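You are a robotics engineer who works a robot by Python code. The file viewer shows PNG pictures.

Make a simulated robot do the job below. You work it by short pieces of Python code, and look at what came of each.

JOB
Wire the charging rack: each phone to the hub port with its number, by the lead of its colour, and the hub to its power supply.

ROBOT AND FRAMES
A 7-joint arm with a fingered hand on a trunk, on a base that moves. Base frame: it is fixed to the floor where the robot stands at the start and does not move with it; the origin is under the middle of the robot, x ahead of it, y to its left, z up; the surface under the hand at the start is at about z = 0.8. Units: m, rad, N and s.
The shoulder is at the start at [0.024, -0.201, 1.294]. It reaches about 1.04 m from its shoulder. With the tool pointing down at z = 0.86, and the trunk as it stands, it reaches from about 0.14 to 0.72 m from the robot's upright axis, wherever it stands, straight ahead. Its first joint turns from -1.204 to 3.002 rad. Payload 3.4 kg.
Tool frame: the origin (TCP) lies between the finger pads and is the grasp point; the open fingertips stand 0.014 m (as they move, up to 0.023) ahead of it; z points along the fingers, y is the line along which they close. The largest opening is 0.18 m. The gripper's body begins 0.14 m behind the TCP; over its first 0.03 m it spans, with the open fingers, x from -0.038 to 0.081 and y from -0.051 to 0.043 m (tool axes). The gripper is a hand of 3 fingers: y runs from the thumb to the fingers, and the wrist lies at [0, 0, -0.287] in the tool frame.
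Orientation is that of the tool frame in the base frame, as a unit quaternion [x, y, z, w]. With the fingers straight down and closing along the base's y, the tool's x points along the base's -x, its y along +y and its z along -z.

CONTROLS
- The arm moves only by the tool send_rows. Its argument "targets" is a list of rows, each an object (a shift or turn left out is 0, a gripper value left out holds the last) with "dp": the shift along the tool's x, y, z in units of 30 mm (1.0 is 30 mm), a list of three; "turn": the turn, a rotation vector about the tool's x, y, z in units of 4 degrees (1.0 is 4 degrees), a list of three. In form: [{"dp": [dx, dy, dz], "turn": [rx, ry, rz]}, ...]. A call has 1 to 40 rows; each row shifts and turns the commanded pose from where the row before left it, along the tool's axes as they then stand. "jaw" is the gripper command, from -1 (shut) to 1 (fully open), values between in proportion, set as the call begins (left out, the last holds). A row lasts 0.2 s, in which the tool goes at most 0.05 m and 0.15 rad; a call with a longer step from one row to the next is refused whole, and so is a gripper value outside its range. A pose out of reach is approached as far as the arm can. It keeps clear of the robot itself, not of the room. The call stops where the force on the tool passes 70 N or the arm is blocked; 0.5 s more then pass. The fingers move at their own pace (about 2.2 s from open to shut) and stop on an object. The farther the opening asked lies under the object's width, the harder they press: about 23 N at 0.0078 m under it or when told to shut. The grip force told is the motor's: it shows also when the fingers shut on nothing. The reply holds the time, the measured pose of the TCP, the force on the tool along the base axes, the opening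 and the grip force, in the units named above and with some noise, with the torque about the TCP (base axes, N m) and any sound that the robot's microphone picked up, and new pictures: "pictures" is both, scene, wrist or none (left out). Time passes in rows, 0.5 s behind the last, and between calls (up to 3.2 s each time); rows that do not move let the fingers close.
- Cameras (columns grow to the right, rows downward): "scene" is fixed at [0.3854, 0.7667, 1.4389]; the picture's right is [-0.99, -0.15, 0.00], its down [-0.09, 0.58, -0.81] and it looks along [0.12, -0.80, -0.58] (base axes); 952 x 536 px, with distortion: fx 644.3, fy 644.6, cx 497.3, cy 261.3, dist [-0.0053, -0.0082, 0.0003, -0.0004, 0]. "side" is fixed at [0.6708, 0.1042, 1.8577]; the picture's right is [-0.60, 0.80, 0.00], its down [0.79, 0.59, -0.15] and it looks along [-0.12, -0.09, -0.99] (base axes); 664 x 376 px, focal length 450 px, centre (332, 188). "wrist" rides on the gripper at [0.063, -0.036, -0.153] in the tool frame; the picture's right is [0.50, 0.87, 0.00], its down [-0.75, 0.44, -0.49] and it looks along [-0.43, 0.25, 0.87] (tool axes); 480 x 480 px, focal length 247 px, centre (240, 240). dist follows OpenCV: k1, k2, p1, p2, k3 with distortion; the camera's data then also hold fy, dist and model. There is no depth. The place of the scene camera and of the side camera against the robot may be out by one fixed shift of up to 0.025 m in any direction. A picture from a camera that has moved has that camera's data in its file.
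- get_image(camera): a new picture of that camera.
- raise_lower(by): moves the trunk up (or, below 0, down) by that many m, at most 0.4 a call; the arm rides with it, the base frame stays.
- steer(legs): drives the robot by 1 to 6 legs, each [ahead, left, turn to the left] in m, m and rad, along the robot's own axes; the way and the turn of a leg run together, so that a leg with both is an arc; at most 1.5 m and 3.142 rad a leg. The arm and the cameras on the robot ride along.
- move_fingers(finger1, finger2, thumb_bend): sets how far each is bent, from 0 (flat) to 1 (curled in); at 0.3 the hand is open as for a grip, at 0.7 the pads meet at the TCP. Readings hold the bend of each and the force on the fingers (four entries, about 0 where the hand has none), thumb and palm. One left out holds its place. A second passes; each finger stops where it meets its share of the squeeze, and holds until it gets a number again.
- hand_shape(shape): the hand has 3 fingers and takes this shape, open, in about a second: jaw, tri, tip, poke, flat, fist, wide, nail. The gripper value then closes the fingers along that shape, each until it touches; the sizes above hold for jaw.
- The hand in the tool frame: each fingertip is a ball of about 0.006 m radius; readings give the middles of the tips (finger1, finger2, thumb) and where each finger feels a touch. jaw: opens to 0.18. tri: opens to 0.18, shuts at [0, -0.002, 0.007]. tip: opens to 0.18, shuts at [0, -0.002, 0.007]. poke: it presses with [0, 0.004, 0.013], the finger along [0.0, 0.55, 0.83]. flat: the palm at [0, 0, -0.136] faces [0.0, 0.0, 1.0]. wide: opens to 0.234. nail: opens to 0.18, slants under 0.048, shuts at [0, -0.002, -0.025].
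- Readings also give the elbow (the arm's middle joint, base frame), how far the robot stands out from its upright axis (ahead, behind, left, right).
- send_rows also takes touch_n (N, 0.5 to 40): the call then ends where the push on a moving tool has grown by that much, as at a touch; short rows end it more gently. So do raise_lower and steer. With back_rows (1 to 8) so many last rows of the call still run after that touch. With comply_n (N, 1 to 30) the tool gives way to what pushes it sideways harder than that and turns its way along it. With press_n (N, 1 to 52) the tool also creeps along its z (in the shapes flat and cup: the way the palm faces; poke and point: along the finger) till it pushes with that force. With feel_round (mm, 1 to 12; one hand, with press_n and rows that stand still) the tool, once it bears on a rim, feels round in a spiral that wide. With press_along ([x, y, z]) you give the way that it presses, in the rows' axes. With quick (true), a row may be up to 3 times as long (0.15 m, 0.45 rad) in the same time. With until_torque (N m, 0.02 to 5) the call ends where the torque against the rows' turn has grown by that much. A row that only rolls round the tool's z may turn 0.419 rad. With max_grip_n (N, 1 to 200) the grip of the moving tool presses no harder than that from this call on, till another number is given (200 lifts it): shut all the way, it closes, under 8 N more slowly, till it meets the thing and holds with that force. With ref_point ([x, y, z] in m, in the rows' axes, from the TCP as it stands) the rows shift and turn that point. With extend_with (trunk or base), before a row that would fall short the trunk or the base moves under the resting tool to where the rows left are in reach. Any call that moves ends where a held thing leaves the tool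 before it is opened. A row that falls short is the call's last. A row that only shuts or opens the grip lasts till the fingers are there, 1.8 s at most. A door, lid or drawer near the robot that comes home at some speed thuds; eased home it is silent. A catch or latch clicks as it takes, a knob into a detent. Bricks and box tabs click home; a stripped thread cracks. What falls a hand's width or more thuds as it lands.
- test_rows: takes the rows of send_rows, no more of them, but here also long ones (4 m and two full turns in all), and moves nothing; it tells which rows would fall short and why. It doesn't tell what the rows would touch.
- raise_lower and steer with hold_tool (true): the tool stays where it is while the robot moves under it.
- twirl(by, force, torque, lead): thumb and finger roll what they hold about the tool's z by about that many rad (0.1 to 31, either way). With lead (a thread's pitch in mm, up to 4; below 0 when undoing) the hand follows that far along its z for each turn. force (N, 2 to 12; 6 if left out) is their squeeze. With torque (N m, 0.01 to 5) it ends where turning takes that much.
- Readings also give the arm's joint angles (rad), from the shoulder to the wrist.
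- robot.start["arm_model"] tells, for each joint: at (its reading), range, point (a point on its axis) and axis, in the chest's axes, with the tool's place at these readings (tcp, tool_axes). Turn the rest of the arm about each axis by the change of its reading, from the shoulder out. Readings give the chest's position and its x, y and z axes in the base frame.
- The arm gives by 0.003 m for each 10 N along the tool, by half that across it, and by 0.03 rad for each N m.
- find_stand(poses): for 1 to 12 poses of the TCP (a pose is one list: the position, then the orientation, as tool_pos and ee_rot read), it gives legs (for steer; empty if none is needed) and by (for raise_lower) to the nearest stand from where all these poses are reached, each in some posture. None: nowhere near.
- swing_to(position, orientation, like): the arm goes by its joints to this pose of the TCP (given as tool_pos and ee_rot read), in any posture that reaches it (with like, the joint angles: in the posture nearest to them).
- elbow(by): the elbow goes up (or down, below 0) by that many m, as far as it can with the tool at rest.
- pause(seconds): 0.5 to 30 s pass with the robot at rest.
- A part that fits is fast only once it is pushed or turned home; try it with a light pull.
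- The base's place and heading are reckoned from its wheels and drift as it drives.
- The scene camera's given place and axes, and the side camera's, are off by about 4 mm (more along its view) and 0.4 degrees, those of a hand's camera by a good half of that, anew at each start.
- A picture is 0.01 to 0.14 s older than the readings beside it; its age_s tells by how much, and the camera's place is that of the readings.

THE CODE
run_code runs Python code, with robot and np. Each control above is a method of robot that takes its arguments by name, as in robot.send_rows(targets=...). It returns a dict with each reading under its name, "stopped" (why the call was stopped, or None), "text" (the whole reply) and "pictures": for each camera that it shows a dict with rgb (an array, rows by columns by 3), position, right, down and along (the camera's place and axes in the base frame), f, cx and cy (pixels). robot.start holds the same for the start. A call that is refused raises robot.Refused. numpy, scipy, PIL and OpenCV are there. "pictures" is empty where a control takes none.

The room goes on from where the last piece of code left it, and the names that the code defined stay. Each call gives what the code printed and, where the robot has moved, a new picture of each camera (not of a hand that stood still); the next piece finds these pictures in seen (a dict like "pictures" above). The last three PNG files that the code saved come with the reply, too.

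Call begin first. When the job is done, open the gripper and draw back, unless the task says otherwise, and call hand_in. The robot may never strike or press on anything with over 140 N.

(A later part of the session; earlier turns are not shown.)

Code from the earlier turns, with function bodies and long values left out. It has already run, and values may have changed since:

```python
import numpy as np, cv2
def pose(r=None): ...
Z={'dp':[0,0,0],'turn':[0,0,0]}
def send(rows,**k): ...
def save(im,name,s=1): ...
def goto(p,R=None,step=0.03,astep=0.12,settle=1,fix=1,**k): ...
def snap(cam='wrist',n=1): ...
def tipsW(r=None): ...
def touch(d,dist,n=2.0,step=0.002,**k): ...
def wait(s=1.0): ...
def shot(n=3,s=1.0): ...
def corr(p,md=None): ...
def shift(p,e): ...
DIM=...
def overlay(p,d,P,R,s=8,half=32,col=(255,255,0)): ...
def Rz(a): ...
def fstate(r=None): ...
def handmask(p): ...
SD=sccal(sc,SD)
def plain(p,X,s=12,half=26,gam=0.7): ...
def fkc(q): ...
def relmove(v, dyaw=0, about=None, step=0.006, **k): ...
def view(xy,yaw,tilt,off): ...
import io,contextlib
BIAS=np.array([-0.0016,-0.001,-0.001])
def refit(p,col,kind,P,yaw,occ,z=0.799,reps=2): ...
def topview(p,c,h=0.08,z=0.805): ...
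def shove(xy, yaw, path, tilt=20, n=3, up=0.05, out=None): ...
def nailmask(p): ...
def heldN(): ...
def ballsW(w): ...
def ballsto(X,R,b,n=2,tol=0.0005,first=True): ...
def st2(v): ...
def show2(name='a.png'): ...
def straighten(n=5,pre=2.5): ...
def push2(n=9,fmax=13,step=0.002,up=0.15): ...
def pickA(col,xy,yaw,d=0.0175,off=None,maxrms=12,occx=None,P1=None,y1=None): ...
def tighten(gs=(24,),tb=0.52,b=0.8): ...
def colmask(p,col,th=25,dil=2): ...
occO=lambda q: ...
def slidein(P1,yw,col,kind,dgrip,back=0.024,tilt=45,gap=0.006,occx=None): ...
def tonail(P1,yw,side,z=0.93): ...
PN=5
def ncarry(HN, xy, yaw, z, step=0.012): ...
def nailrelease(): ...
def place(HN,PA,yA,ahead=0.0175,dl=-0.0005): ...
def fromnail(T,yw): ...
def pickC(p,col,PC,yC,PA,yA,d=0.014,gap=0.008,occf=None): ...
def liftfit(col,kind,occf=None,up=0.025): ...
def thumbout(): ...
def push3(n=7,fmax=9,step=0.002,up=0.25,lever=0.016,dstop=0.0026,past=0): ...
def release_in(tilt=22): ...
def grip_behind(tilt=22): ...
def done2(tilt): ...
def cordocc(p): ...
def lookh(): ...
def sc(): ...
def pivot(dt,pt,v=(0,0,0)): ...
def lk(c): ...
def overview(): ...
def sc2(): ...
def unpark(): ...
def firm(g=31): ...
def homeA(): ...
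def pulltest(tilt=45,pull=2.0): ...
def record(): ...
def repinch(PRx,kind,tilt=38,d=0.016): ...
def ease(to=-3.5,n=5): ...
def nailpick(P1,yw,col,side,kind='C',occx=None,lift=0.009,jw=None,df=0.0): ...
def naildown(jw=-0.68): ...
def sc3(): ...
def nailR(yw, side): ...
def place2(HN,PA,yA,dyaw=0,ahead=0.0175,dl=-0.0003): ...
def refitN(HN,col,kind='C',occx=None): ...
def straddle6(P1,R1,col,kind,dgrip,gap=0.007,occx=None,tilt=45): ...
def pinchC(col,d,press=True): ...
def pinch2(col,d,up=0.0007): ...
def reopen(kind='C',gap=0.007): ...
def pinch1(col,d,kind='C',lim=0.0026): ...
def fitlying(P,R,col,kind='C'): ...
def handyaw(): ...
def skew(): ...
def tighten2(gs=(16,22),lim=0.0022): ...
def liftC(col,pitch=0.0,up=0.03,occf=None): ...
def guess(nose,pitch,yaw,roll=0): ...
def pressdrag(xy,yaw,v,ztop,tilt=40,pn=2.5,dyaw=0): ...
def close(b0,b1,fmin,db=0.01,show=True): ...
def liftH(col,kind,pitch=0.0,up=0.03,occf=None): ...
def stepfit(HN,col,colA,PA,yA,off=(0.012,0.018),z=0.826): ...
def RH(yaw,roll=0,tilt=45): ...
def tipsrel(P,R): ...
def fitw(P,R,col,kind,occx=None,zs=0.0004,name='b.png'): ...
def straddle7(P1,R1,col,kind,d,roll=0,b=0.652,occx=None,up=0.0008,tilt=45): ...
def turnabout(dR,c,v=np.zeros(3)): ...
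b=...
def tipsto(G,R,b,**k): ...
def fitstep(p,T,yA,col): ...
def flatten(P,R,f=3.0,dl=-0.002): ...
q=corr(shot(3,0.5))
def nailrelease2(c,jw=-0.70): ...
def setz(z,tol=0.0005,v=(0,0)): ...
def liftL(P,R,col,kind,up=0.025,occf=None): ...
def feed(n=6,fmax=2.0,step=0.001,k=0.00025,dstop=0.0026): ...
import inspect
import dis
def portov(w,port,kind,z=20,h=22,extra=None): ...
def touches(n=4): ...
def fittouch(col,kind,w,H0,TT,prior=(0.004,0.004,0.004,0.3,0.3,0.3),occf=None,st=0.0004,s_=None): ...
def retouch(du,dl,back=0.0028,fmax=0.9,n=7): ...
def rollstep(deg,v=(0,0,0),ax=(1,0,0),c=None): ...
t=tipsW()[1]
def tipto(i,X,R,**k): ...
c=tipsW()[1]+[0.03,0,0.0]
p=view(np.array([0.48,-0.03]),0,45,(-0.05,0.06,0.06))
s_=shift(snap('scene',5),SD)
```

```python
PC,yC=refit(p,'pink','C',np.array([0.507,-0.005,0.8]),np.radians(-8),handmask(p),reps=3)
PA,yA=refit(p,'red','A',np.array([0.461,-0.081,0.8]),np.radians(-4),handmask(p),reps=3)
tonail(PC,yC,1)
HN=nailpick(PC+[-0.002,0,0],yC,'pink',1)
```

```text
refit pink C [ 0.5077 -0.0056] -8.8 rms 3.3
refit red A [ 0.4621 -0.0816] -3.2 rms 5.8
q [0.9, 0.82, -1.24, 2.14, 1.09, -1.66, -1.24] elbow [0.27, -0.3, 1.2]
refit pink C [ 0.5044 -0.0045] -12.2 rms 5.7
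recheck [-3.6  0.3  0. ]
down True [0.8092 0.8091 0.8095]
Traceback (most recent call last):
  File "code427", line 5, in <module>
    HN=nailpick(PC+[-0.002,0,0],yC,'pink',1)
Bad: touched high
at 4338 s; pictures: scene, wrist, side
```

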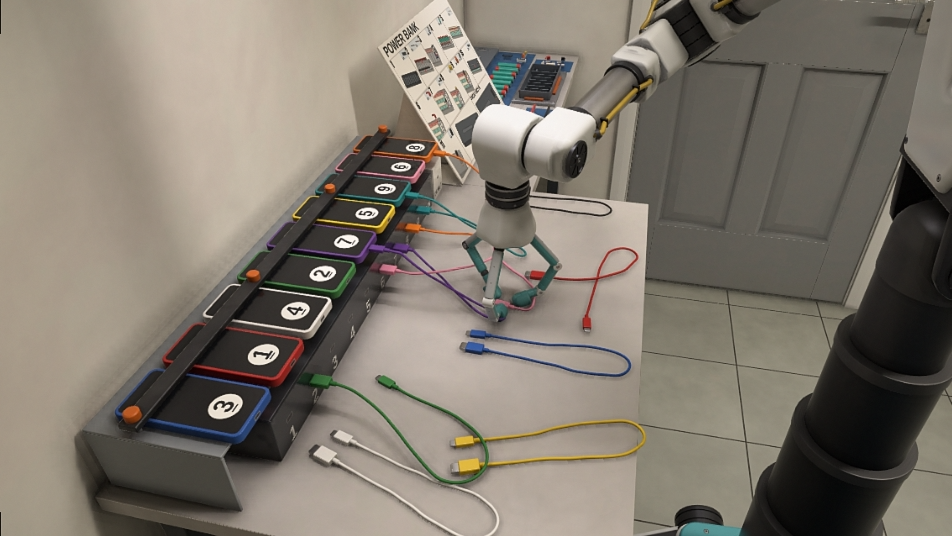

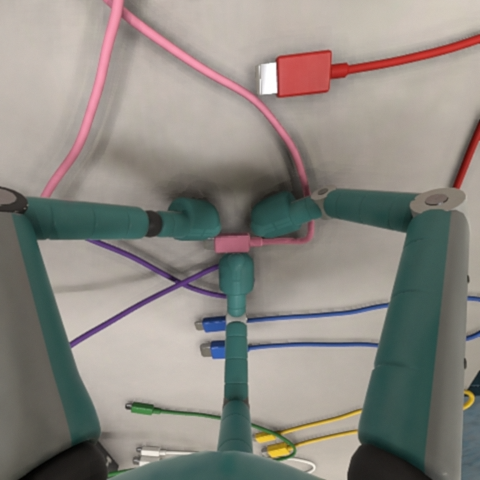

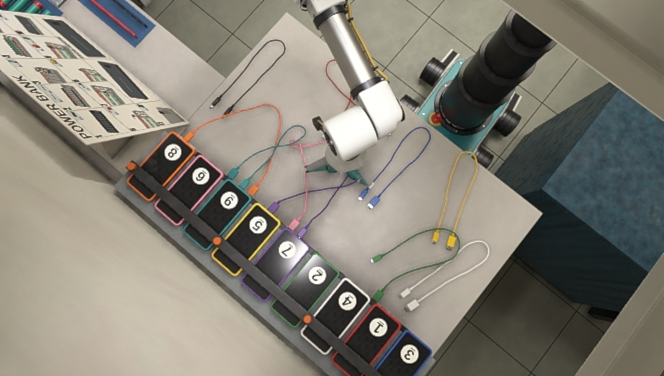

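```python
import time;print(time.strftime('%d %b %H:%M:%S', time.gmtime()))
r=wait(0.6);fstate();print(r['touch'],tipsW().round(4))
q=corr(shot(3,0.5));s_=shift(snap('scene',4),SD);c=tipsW().mean(0)
save(np.hstack([plain(q,c,8,60,0.8),plain(s_,c,16,30,0.8)]),'a.png')
import dis,io
b=io.StringIO();dis.dis(nailpick,file=b);t=b.getvalue();print(len(t))
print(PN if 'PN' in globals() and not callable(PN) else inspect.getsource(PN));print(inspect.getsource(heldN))
```

```text
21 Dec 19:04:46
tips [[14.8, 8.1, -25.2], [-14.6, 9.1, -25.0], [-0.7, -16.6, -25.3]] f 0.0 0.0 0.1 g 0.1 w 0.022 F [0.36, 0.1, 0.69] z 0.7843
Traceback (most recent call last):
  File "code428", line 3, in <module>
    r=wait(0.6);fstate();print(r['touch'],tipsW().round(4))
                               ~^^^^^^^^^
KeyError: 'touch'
at 4339 s; pictures: scene, wrist, side
```

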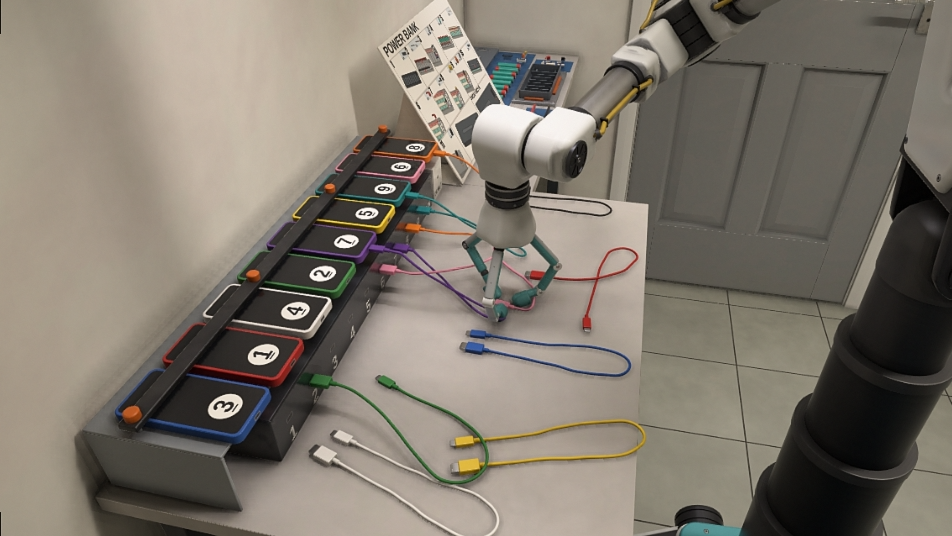

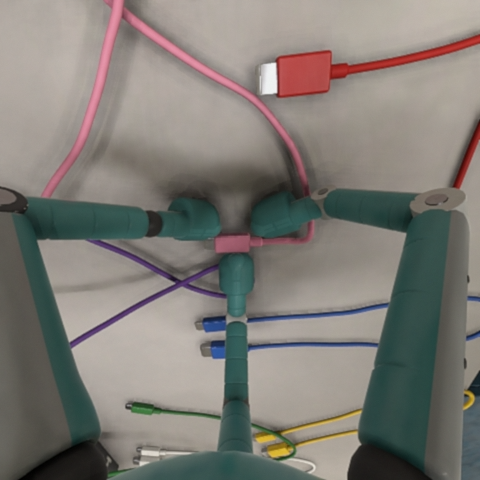

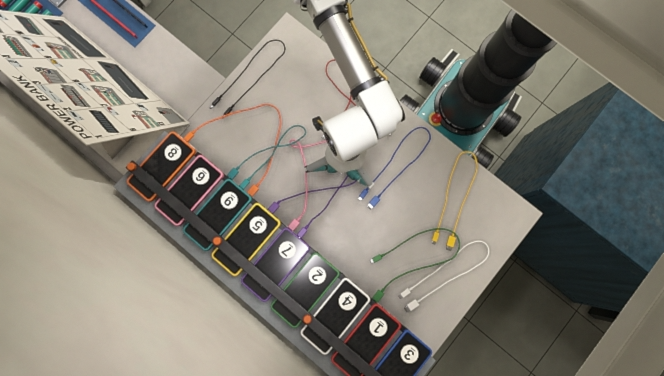

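```python
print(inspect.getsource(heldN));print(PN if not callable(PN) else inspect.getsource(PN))
r=touch([0,0,-1],0.006,n=1.5,step=0.001);print(r['stopped']);r=wait(0.6);fstate();print(r.get('touch'),tipsW().round(4))
q=corr(shot(3,0.5));s_=shift(snap('scene',4),SD);c=tipsW().mean(0)
save(np.hstack([plain(q,c,8,60,0.8),plain(s_,c,16,30,0.8)]),'a.png')
```

```text
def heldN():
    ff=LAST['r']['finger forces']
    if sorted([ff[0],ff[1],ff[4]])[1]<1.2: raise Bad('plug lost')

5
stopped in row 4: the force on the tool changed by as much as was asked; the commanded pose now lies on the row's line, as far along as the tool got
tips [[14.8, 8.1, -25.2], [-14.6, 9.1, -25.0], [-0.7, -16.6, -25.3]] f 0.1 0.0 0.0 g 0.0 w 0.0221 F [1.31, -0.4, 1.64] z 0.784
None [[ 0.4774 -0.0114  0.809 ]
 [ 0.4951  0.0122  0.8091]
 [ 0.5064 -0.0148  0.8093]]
at 4341 s; pictures: scene, wrist, side, a.png
```

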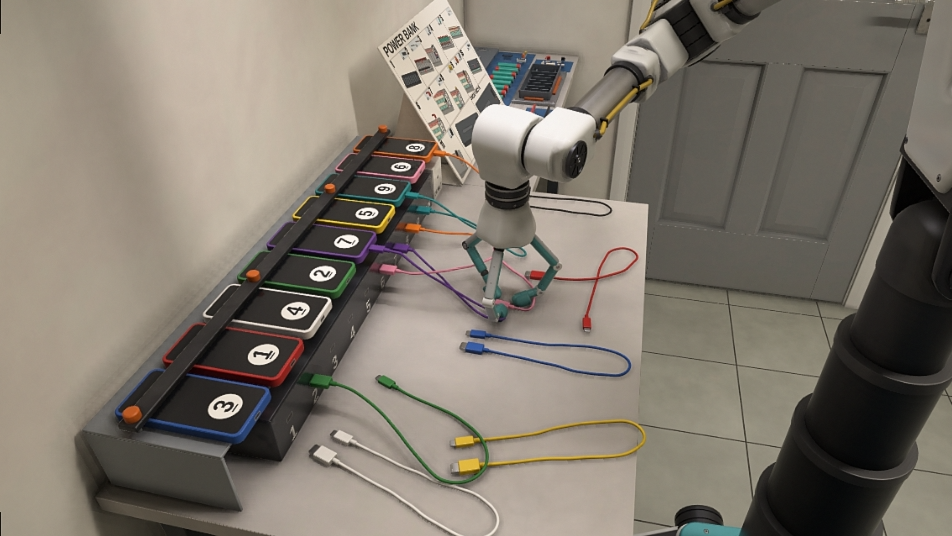

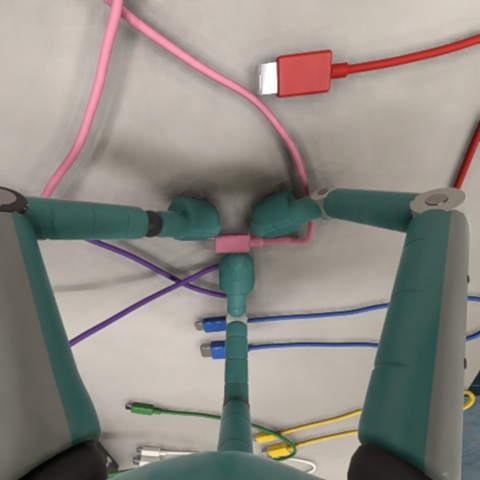

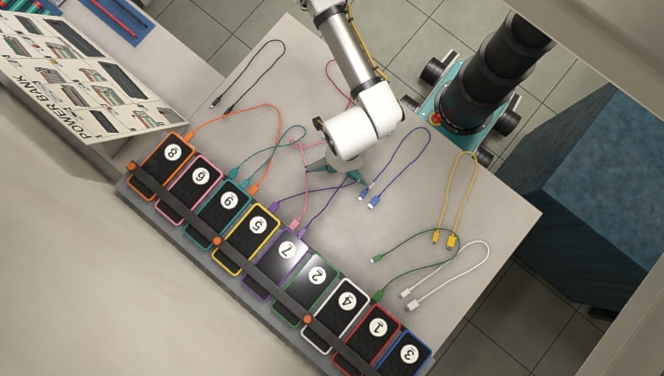

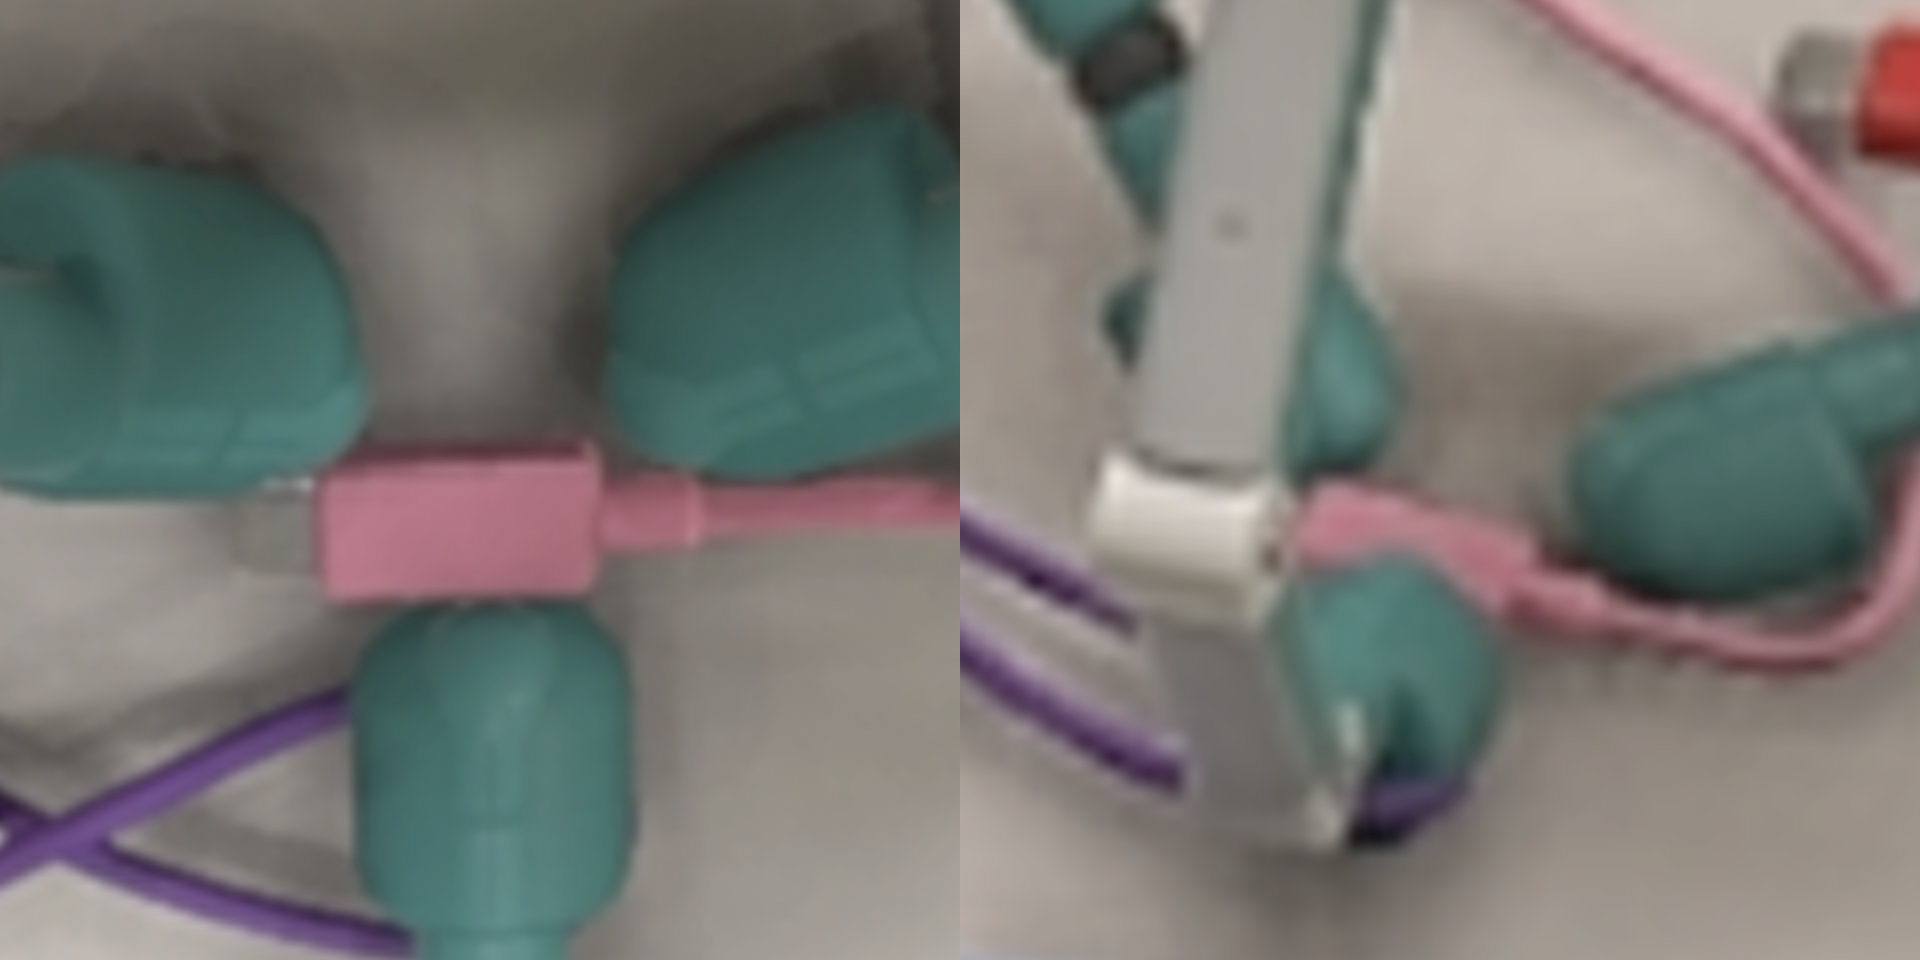

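```python
send([Z]*5,jaw=-0.62,press_n=2);fstate();print(tipsW().round(4))
send([Z]*5,jaw=-0.50,press_n=2);fstate();print(tipsW().round(4))
q0=corr(shot(1,0.5))
P,R=pose();goto(P+[0,0,0.022],R,fix=0,step=0.004);send([Z]*5,jaw=-0.76)
q=corr(shot(3,0.5));c=np.array([0.497,0.005,0.803])
save(np.hstack([plain(q0,c,6,80,0.8),plain(q,c,6,80,0.8)]),'a.png')
```

```text
tips [[20.6, 11.8, -25.4], [-22.3, 12.7, -24.5], [0.4, -23.2, -24.7]] f 0.0 0.0 0.0 g 0.1 w 0.0346 F [-0.05, 0.26, 1.23] z 0.783
[[ 0.4702 -0.0134  0.8082]
 [ 0.4963  0.0207  0.8077]
 [ 0.5102 -0.0195  0.8078]]
tips [[24.2, 14.2, -25.2], [-26.1, 14.6, -24.0], [0.7, -28.5, -24.1]] f 0.0 0.0 0.2 g 0.0 w 0.0459 F [0.2, -0.59, 1.35] z 0.7828
[[ 0.4659 -0.0145  0.8077]
 [ 0.497   0.025   0.807 ]
 [ 0.5139 -0.0228  0.807 ]]
at 4349 s; pictures: scene, wrist, side, a.png
```

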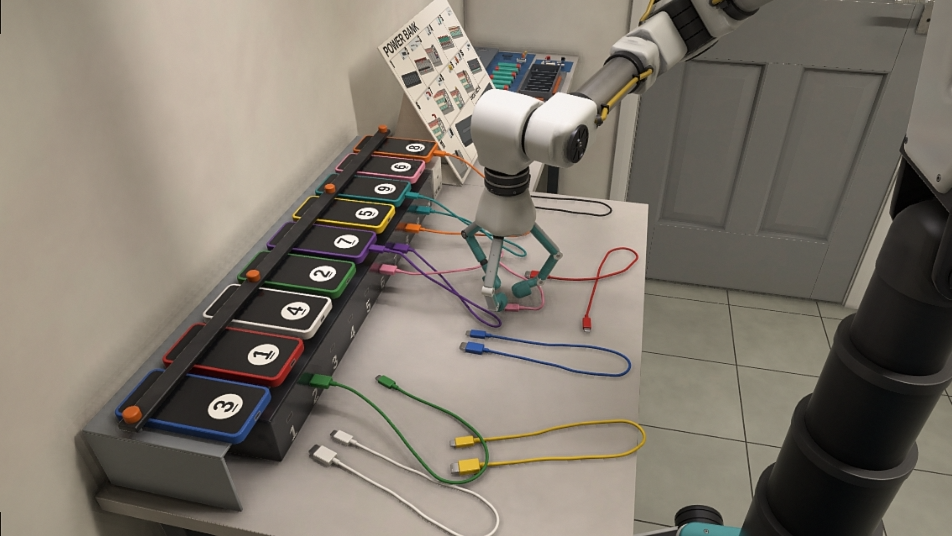

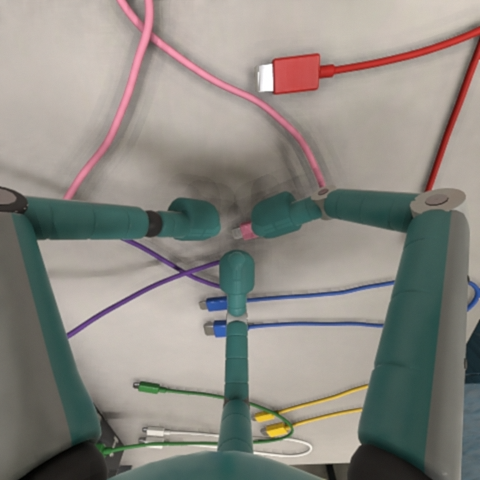

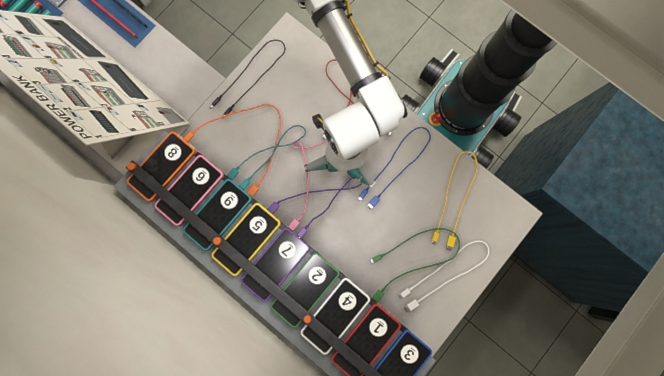

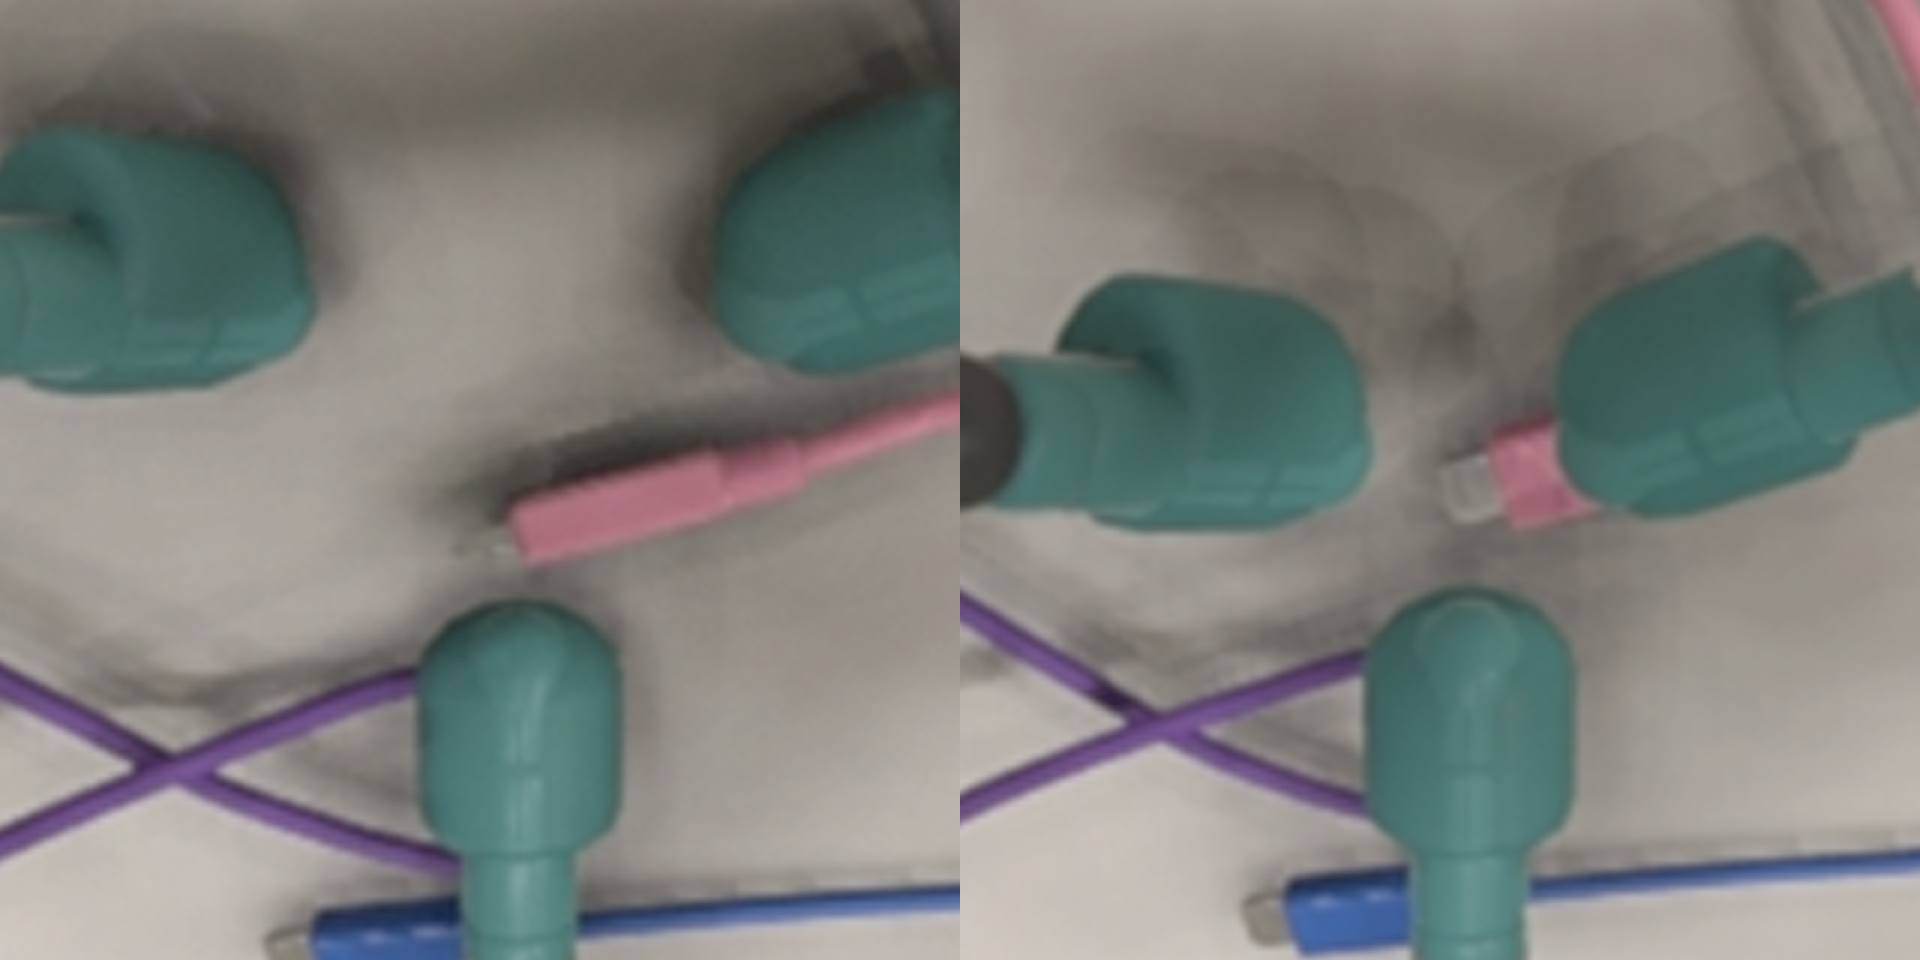

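```python
relmove(np.array([0,0,0.015]));relmove(np.array([-0.01,0.045,0.0]))
q=corr(shot(3,0.6));s_=shift(snap('scene',4),SD)
PC,yC=refit(q,'pink','C',np.array([0.488,0.004,0.8]),np.radians(5),nailmask(q),reps=4)
save(np.hstack([topview(q,np.array([0.47,-0.02]),0.13,0.803),overlay(q,DIM['C'],PC,Rz(yC),10,32),plain(s_,np.array([0.475,0.0,0.805]),10,32)]),'a.png')
```

```text
refit pink C [0.4904 0.007 ] 7.0 rms 4.3
at 4352 s; pictures: scene, wrist, side, a.png
```

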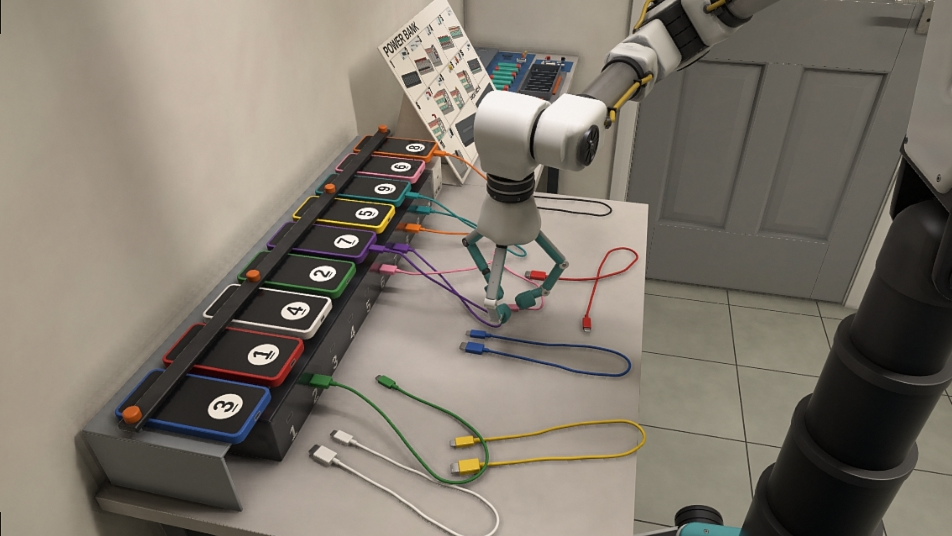

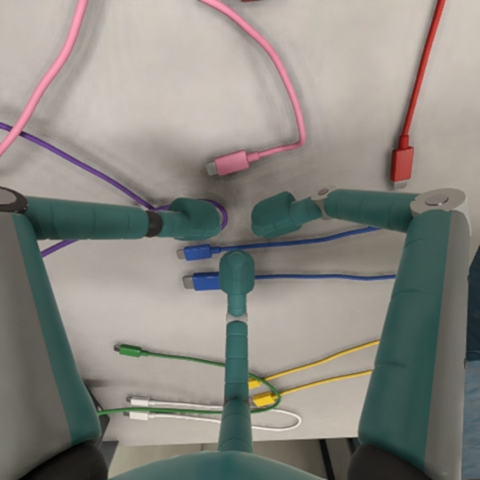

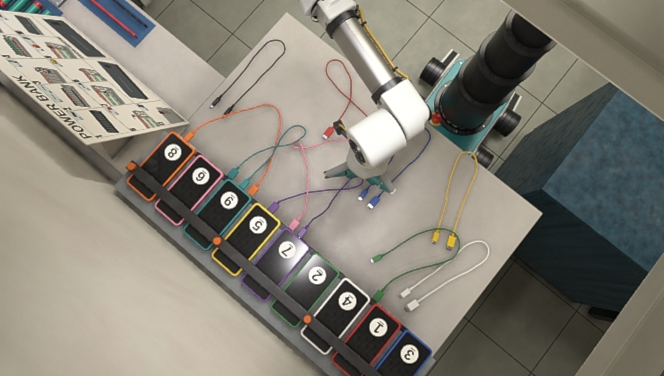

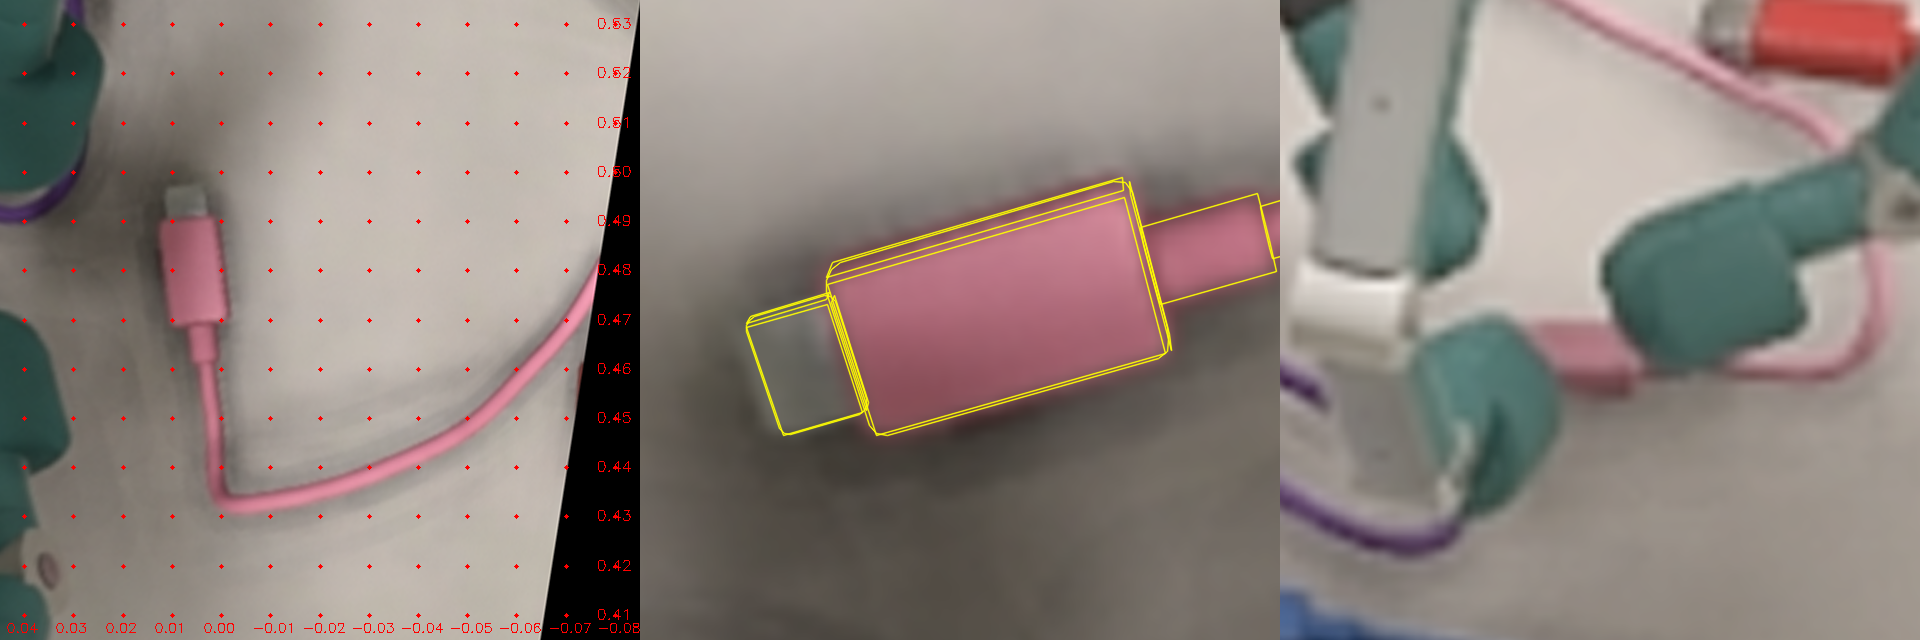

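```python
HN=nailpick(PC+[-0.001,0,0],yC,'pink',1)
```

```text
refit pink C [0.4884 0.0074] 7.6 rms 3.9
recheck [ 0.5 -0.   0. ]
down True [0.8074 0.8073 0.8076]
tips [[14.2, 9.5, -25.1], [-14.0, 9.4, -25.2], [-0.3, -16.6, -25.4]] f 0.1 0.1 4.7 g 0.0 w 0.0216 F [0.52, -0.24, 3.74] z 0.7818
tips [[11.3, 4.7, -25.9], [-11.8, 7.1, -24.6], [-0.1, -11.5, -26.0]] f 3.9 7.7 5.6 g 4.6 w 0.0147 F [-0.04, -0.47, 5.62] z 0.781
tips [[10.6, 5.3, -25.1], [-11.8, 7.1, -24.6], [-0.1, -11.5, -26.0]] f 2.1 3.9 2.2 g 3.1 w 0.0135 F [0.21, 0.11, -0.19] z 0.7888
[[0.0057, 0.0037, -0.0248], [-0.0091, 0.0042, -0.0241], [-0.0048, -0.0095, -0.0247]]
pose [0.4914 0.0081 0.8104] yaw,pitch(down),roll [13.8  1.  -0.3] rms 4.7
at 4364 s; pictures: scene, wrist, side, a.png
```

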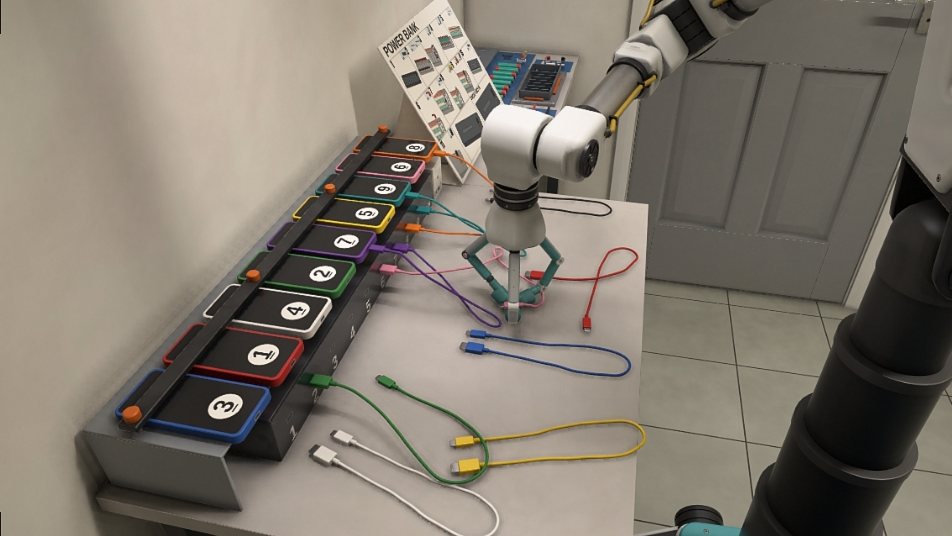

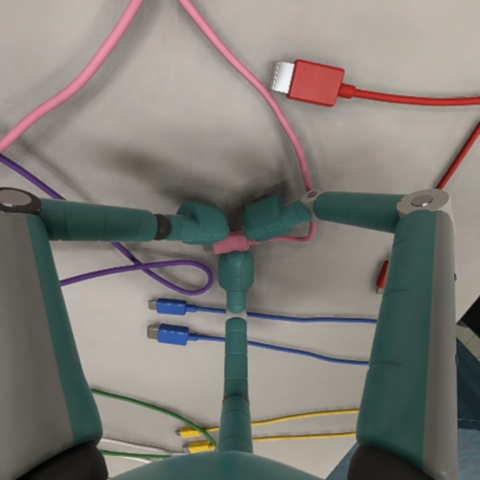

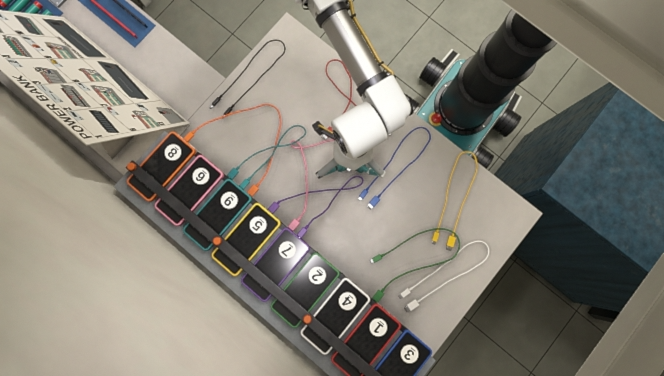

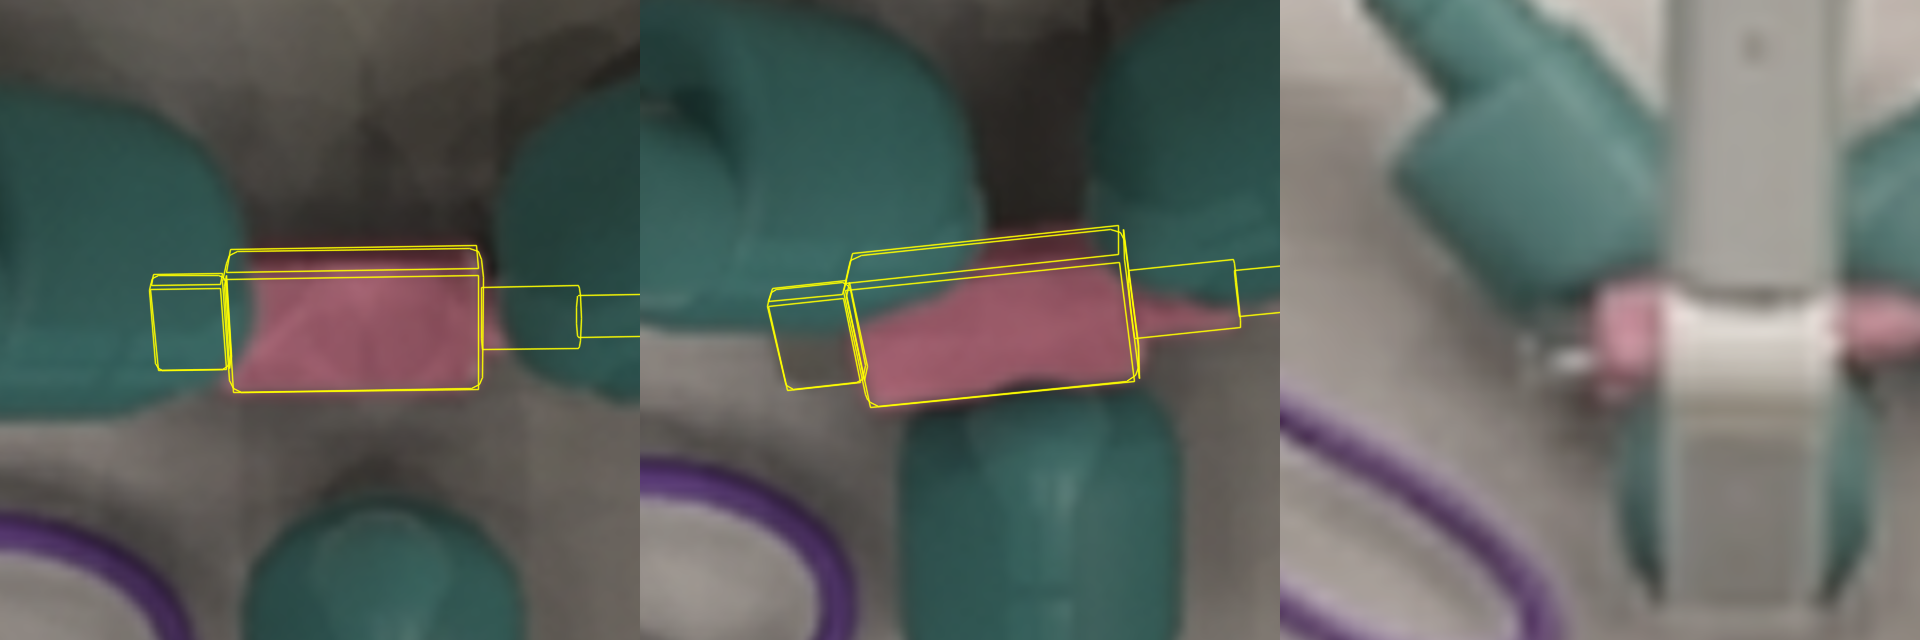

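```python
relmove(np.array([0,0,0.028]),step=0.005);heldN()
ncarry(HN,PA[:2]+[0.0,0.01],np.degrees(yA),0.84,step=0.006)
HN,PA,yA=stepfit(HN,'pink','red',PA,yA,off=(0.016,0.014))
```

```text
tips [[10.6, 5.3, -25.1], [-11.8, 7.1, -24.6], [0.3, -12.4, -24.9]] f 2.2 3.8 1.9 g 3.4 w 0.0134 F [0.6, 0.3, -0.1] z 0.8164
tips [[10.6, 5.3, -25.1], [-11.8, 7.1, -24.6], [0.3, -12.4, -24.9]] f 2.3 3.9 2.0 g 3.8 w 0.0134 F [0.3, 0.4, 0.2] z 0.8042
pose [ 0.4774 -0.0667  0.8261] yaw,pitch(down),roll [-4.3  1.5 -0. ] rms 5.0
refit red A [ 0.461 -0.081] -3.2 rms 8.1
at 4372 s; pictures: scene, wrist, side, b.png
```

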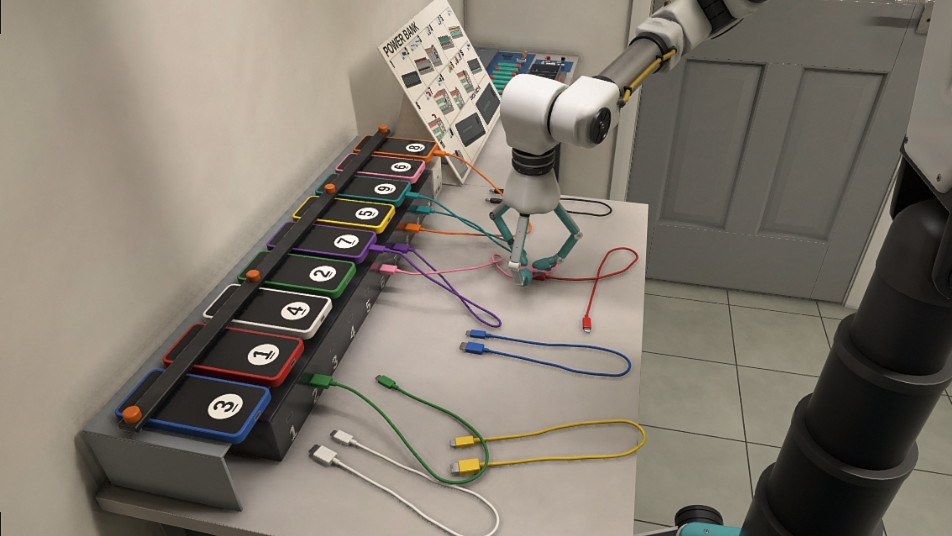

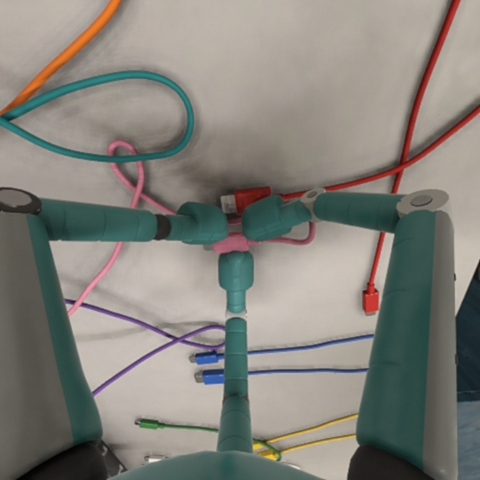

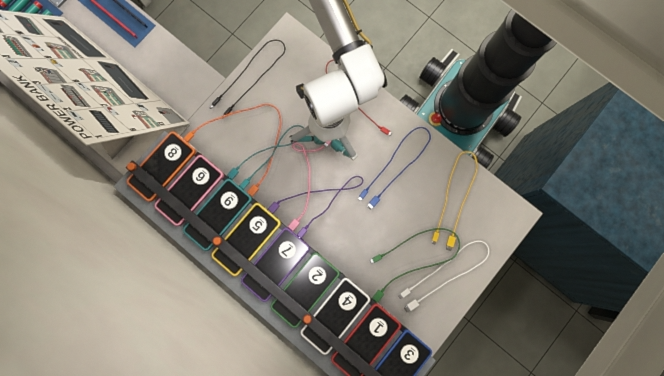

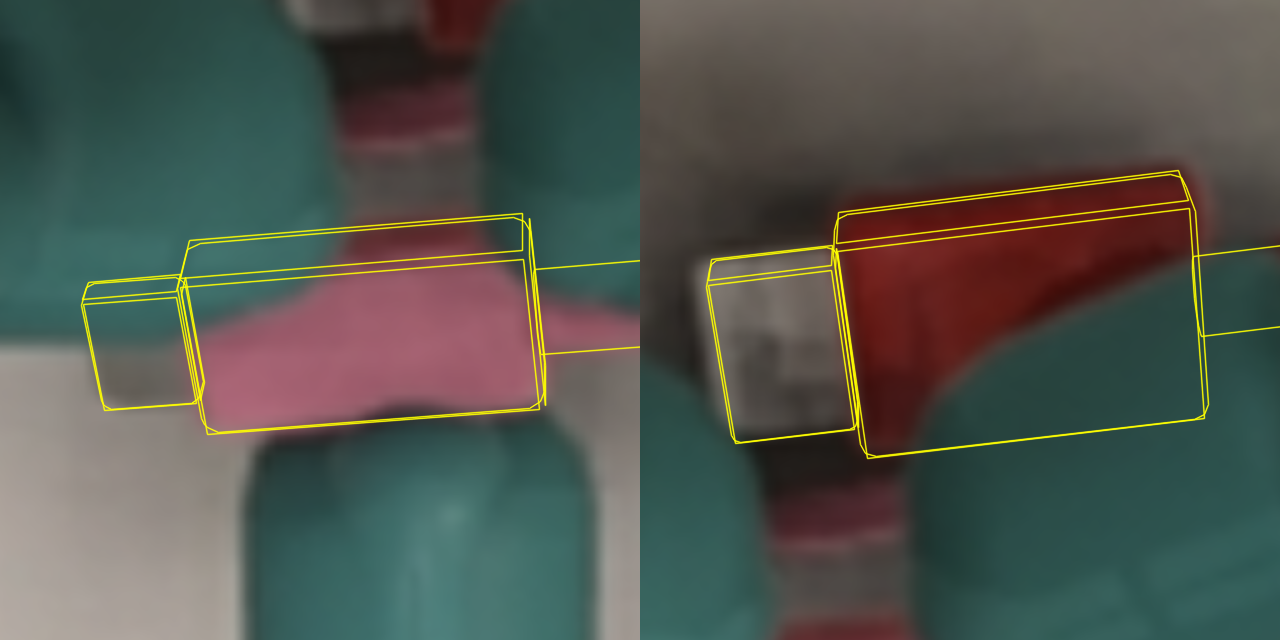

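```python
ncarry(HN,[0.485,-0.075],-3,0.875,step=0.006)
ncarry(HN,[0.47,-0.15],-3,0.875,step=0.006)
ncarry(HN,[0.44,-0.15],-3,0.835,step=0.006)
q0=corr(shot(1,0.5));s0=shift(snap('scene',3),SD)
ncarry(HN,[0.45,-0.10],-3,0.828,step=0.006)
q=corr(shot(1,0.5));s_=shift(snap('scene',3),SD);c=np.array([0.45,-0.11,0.81])
save(np.hstack([plain(s0,c,8,40,0.8),plain(s_,c,8,40,0.8),plain(q,c,3,106,0.8)[:,:,:][:636] if False else cv2.resize(q['rgb'],(640,640))]),'a.png')
```

```text
tips [[10.6, 5.3, -25.1], [-11.8, 7.1, -24.6], [0.3, -12.4, -24.9]] f 2.2 3.7 1.8 g 2.9 w 0.0134 F [-0.3, -0.3, 0.0] z 0.8526
tips [[10.6, 5.3, -25.1], [-11.8, 7.1, -24.6], [0.3, -12.4, -24.9]] f 2.2 3.6 1.7 g 3.6 w 0.0134 F [-0.1, 0.0, -0.7] z 0.8507
tips [[10.6, 5.3, -25.1], [-11.8, 7.1, -24.6], [0.3, -12.4, -24.9]] f 2.1 3.5 1.7 g 3.5 w 0.0135 F [0.5, -0.2, -0.3] z 0.8118
tips [[10.6, 5.3, -25.1], [-11.8, 7.1, -24.6], [0.3, -12.4, -24.9]] f 2.2 3.4 1.7 g 3.1 w 0.0135 F [0.7, 0.8, -0.4] z 0.8049
at 4384 s; pictures: scene, wrist, side, a.png
```

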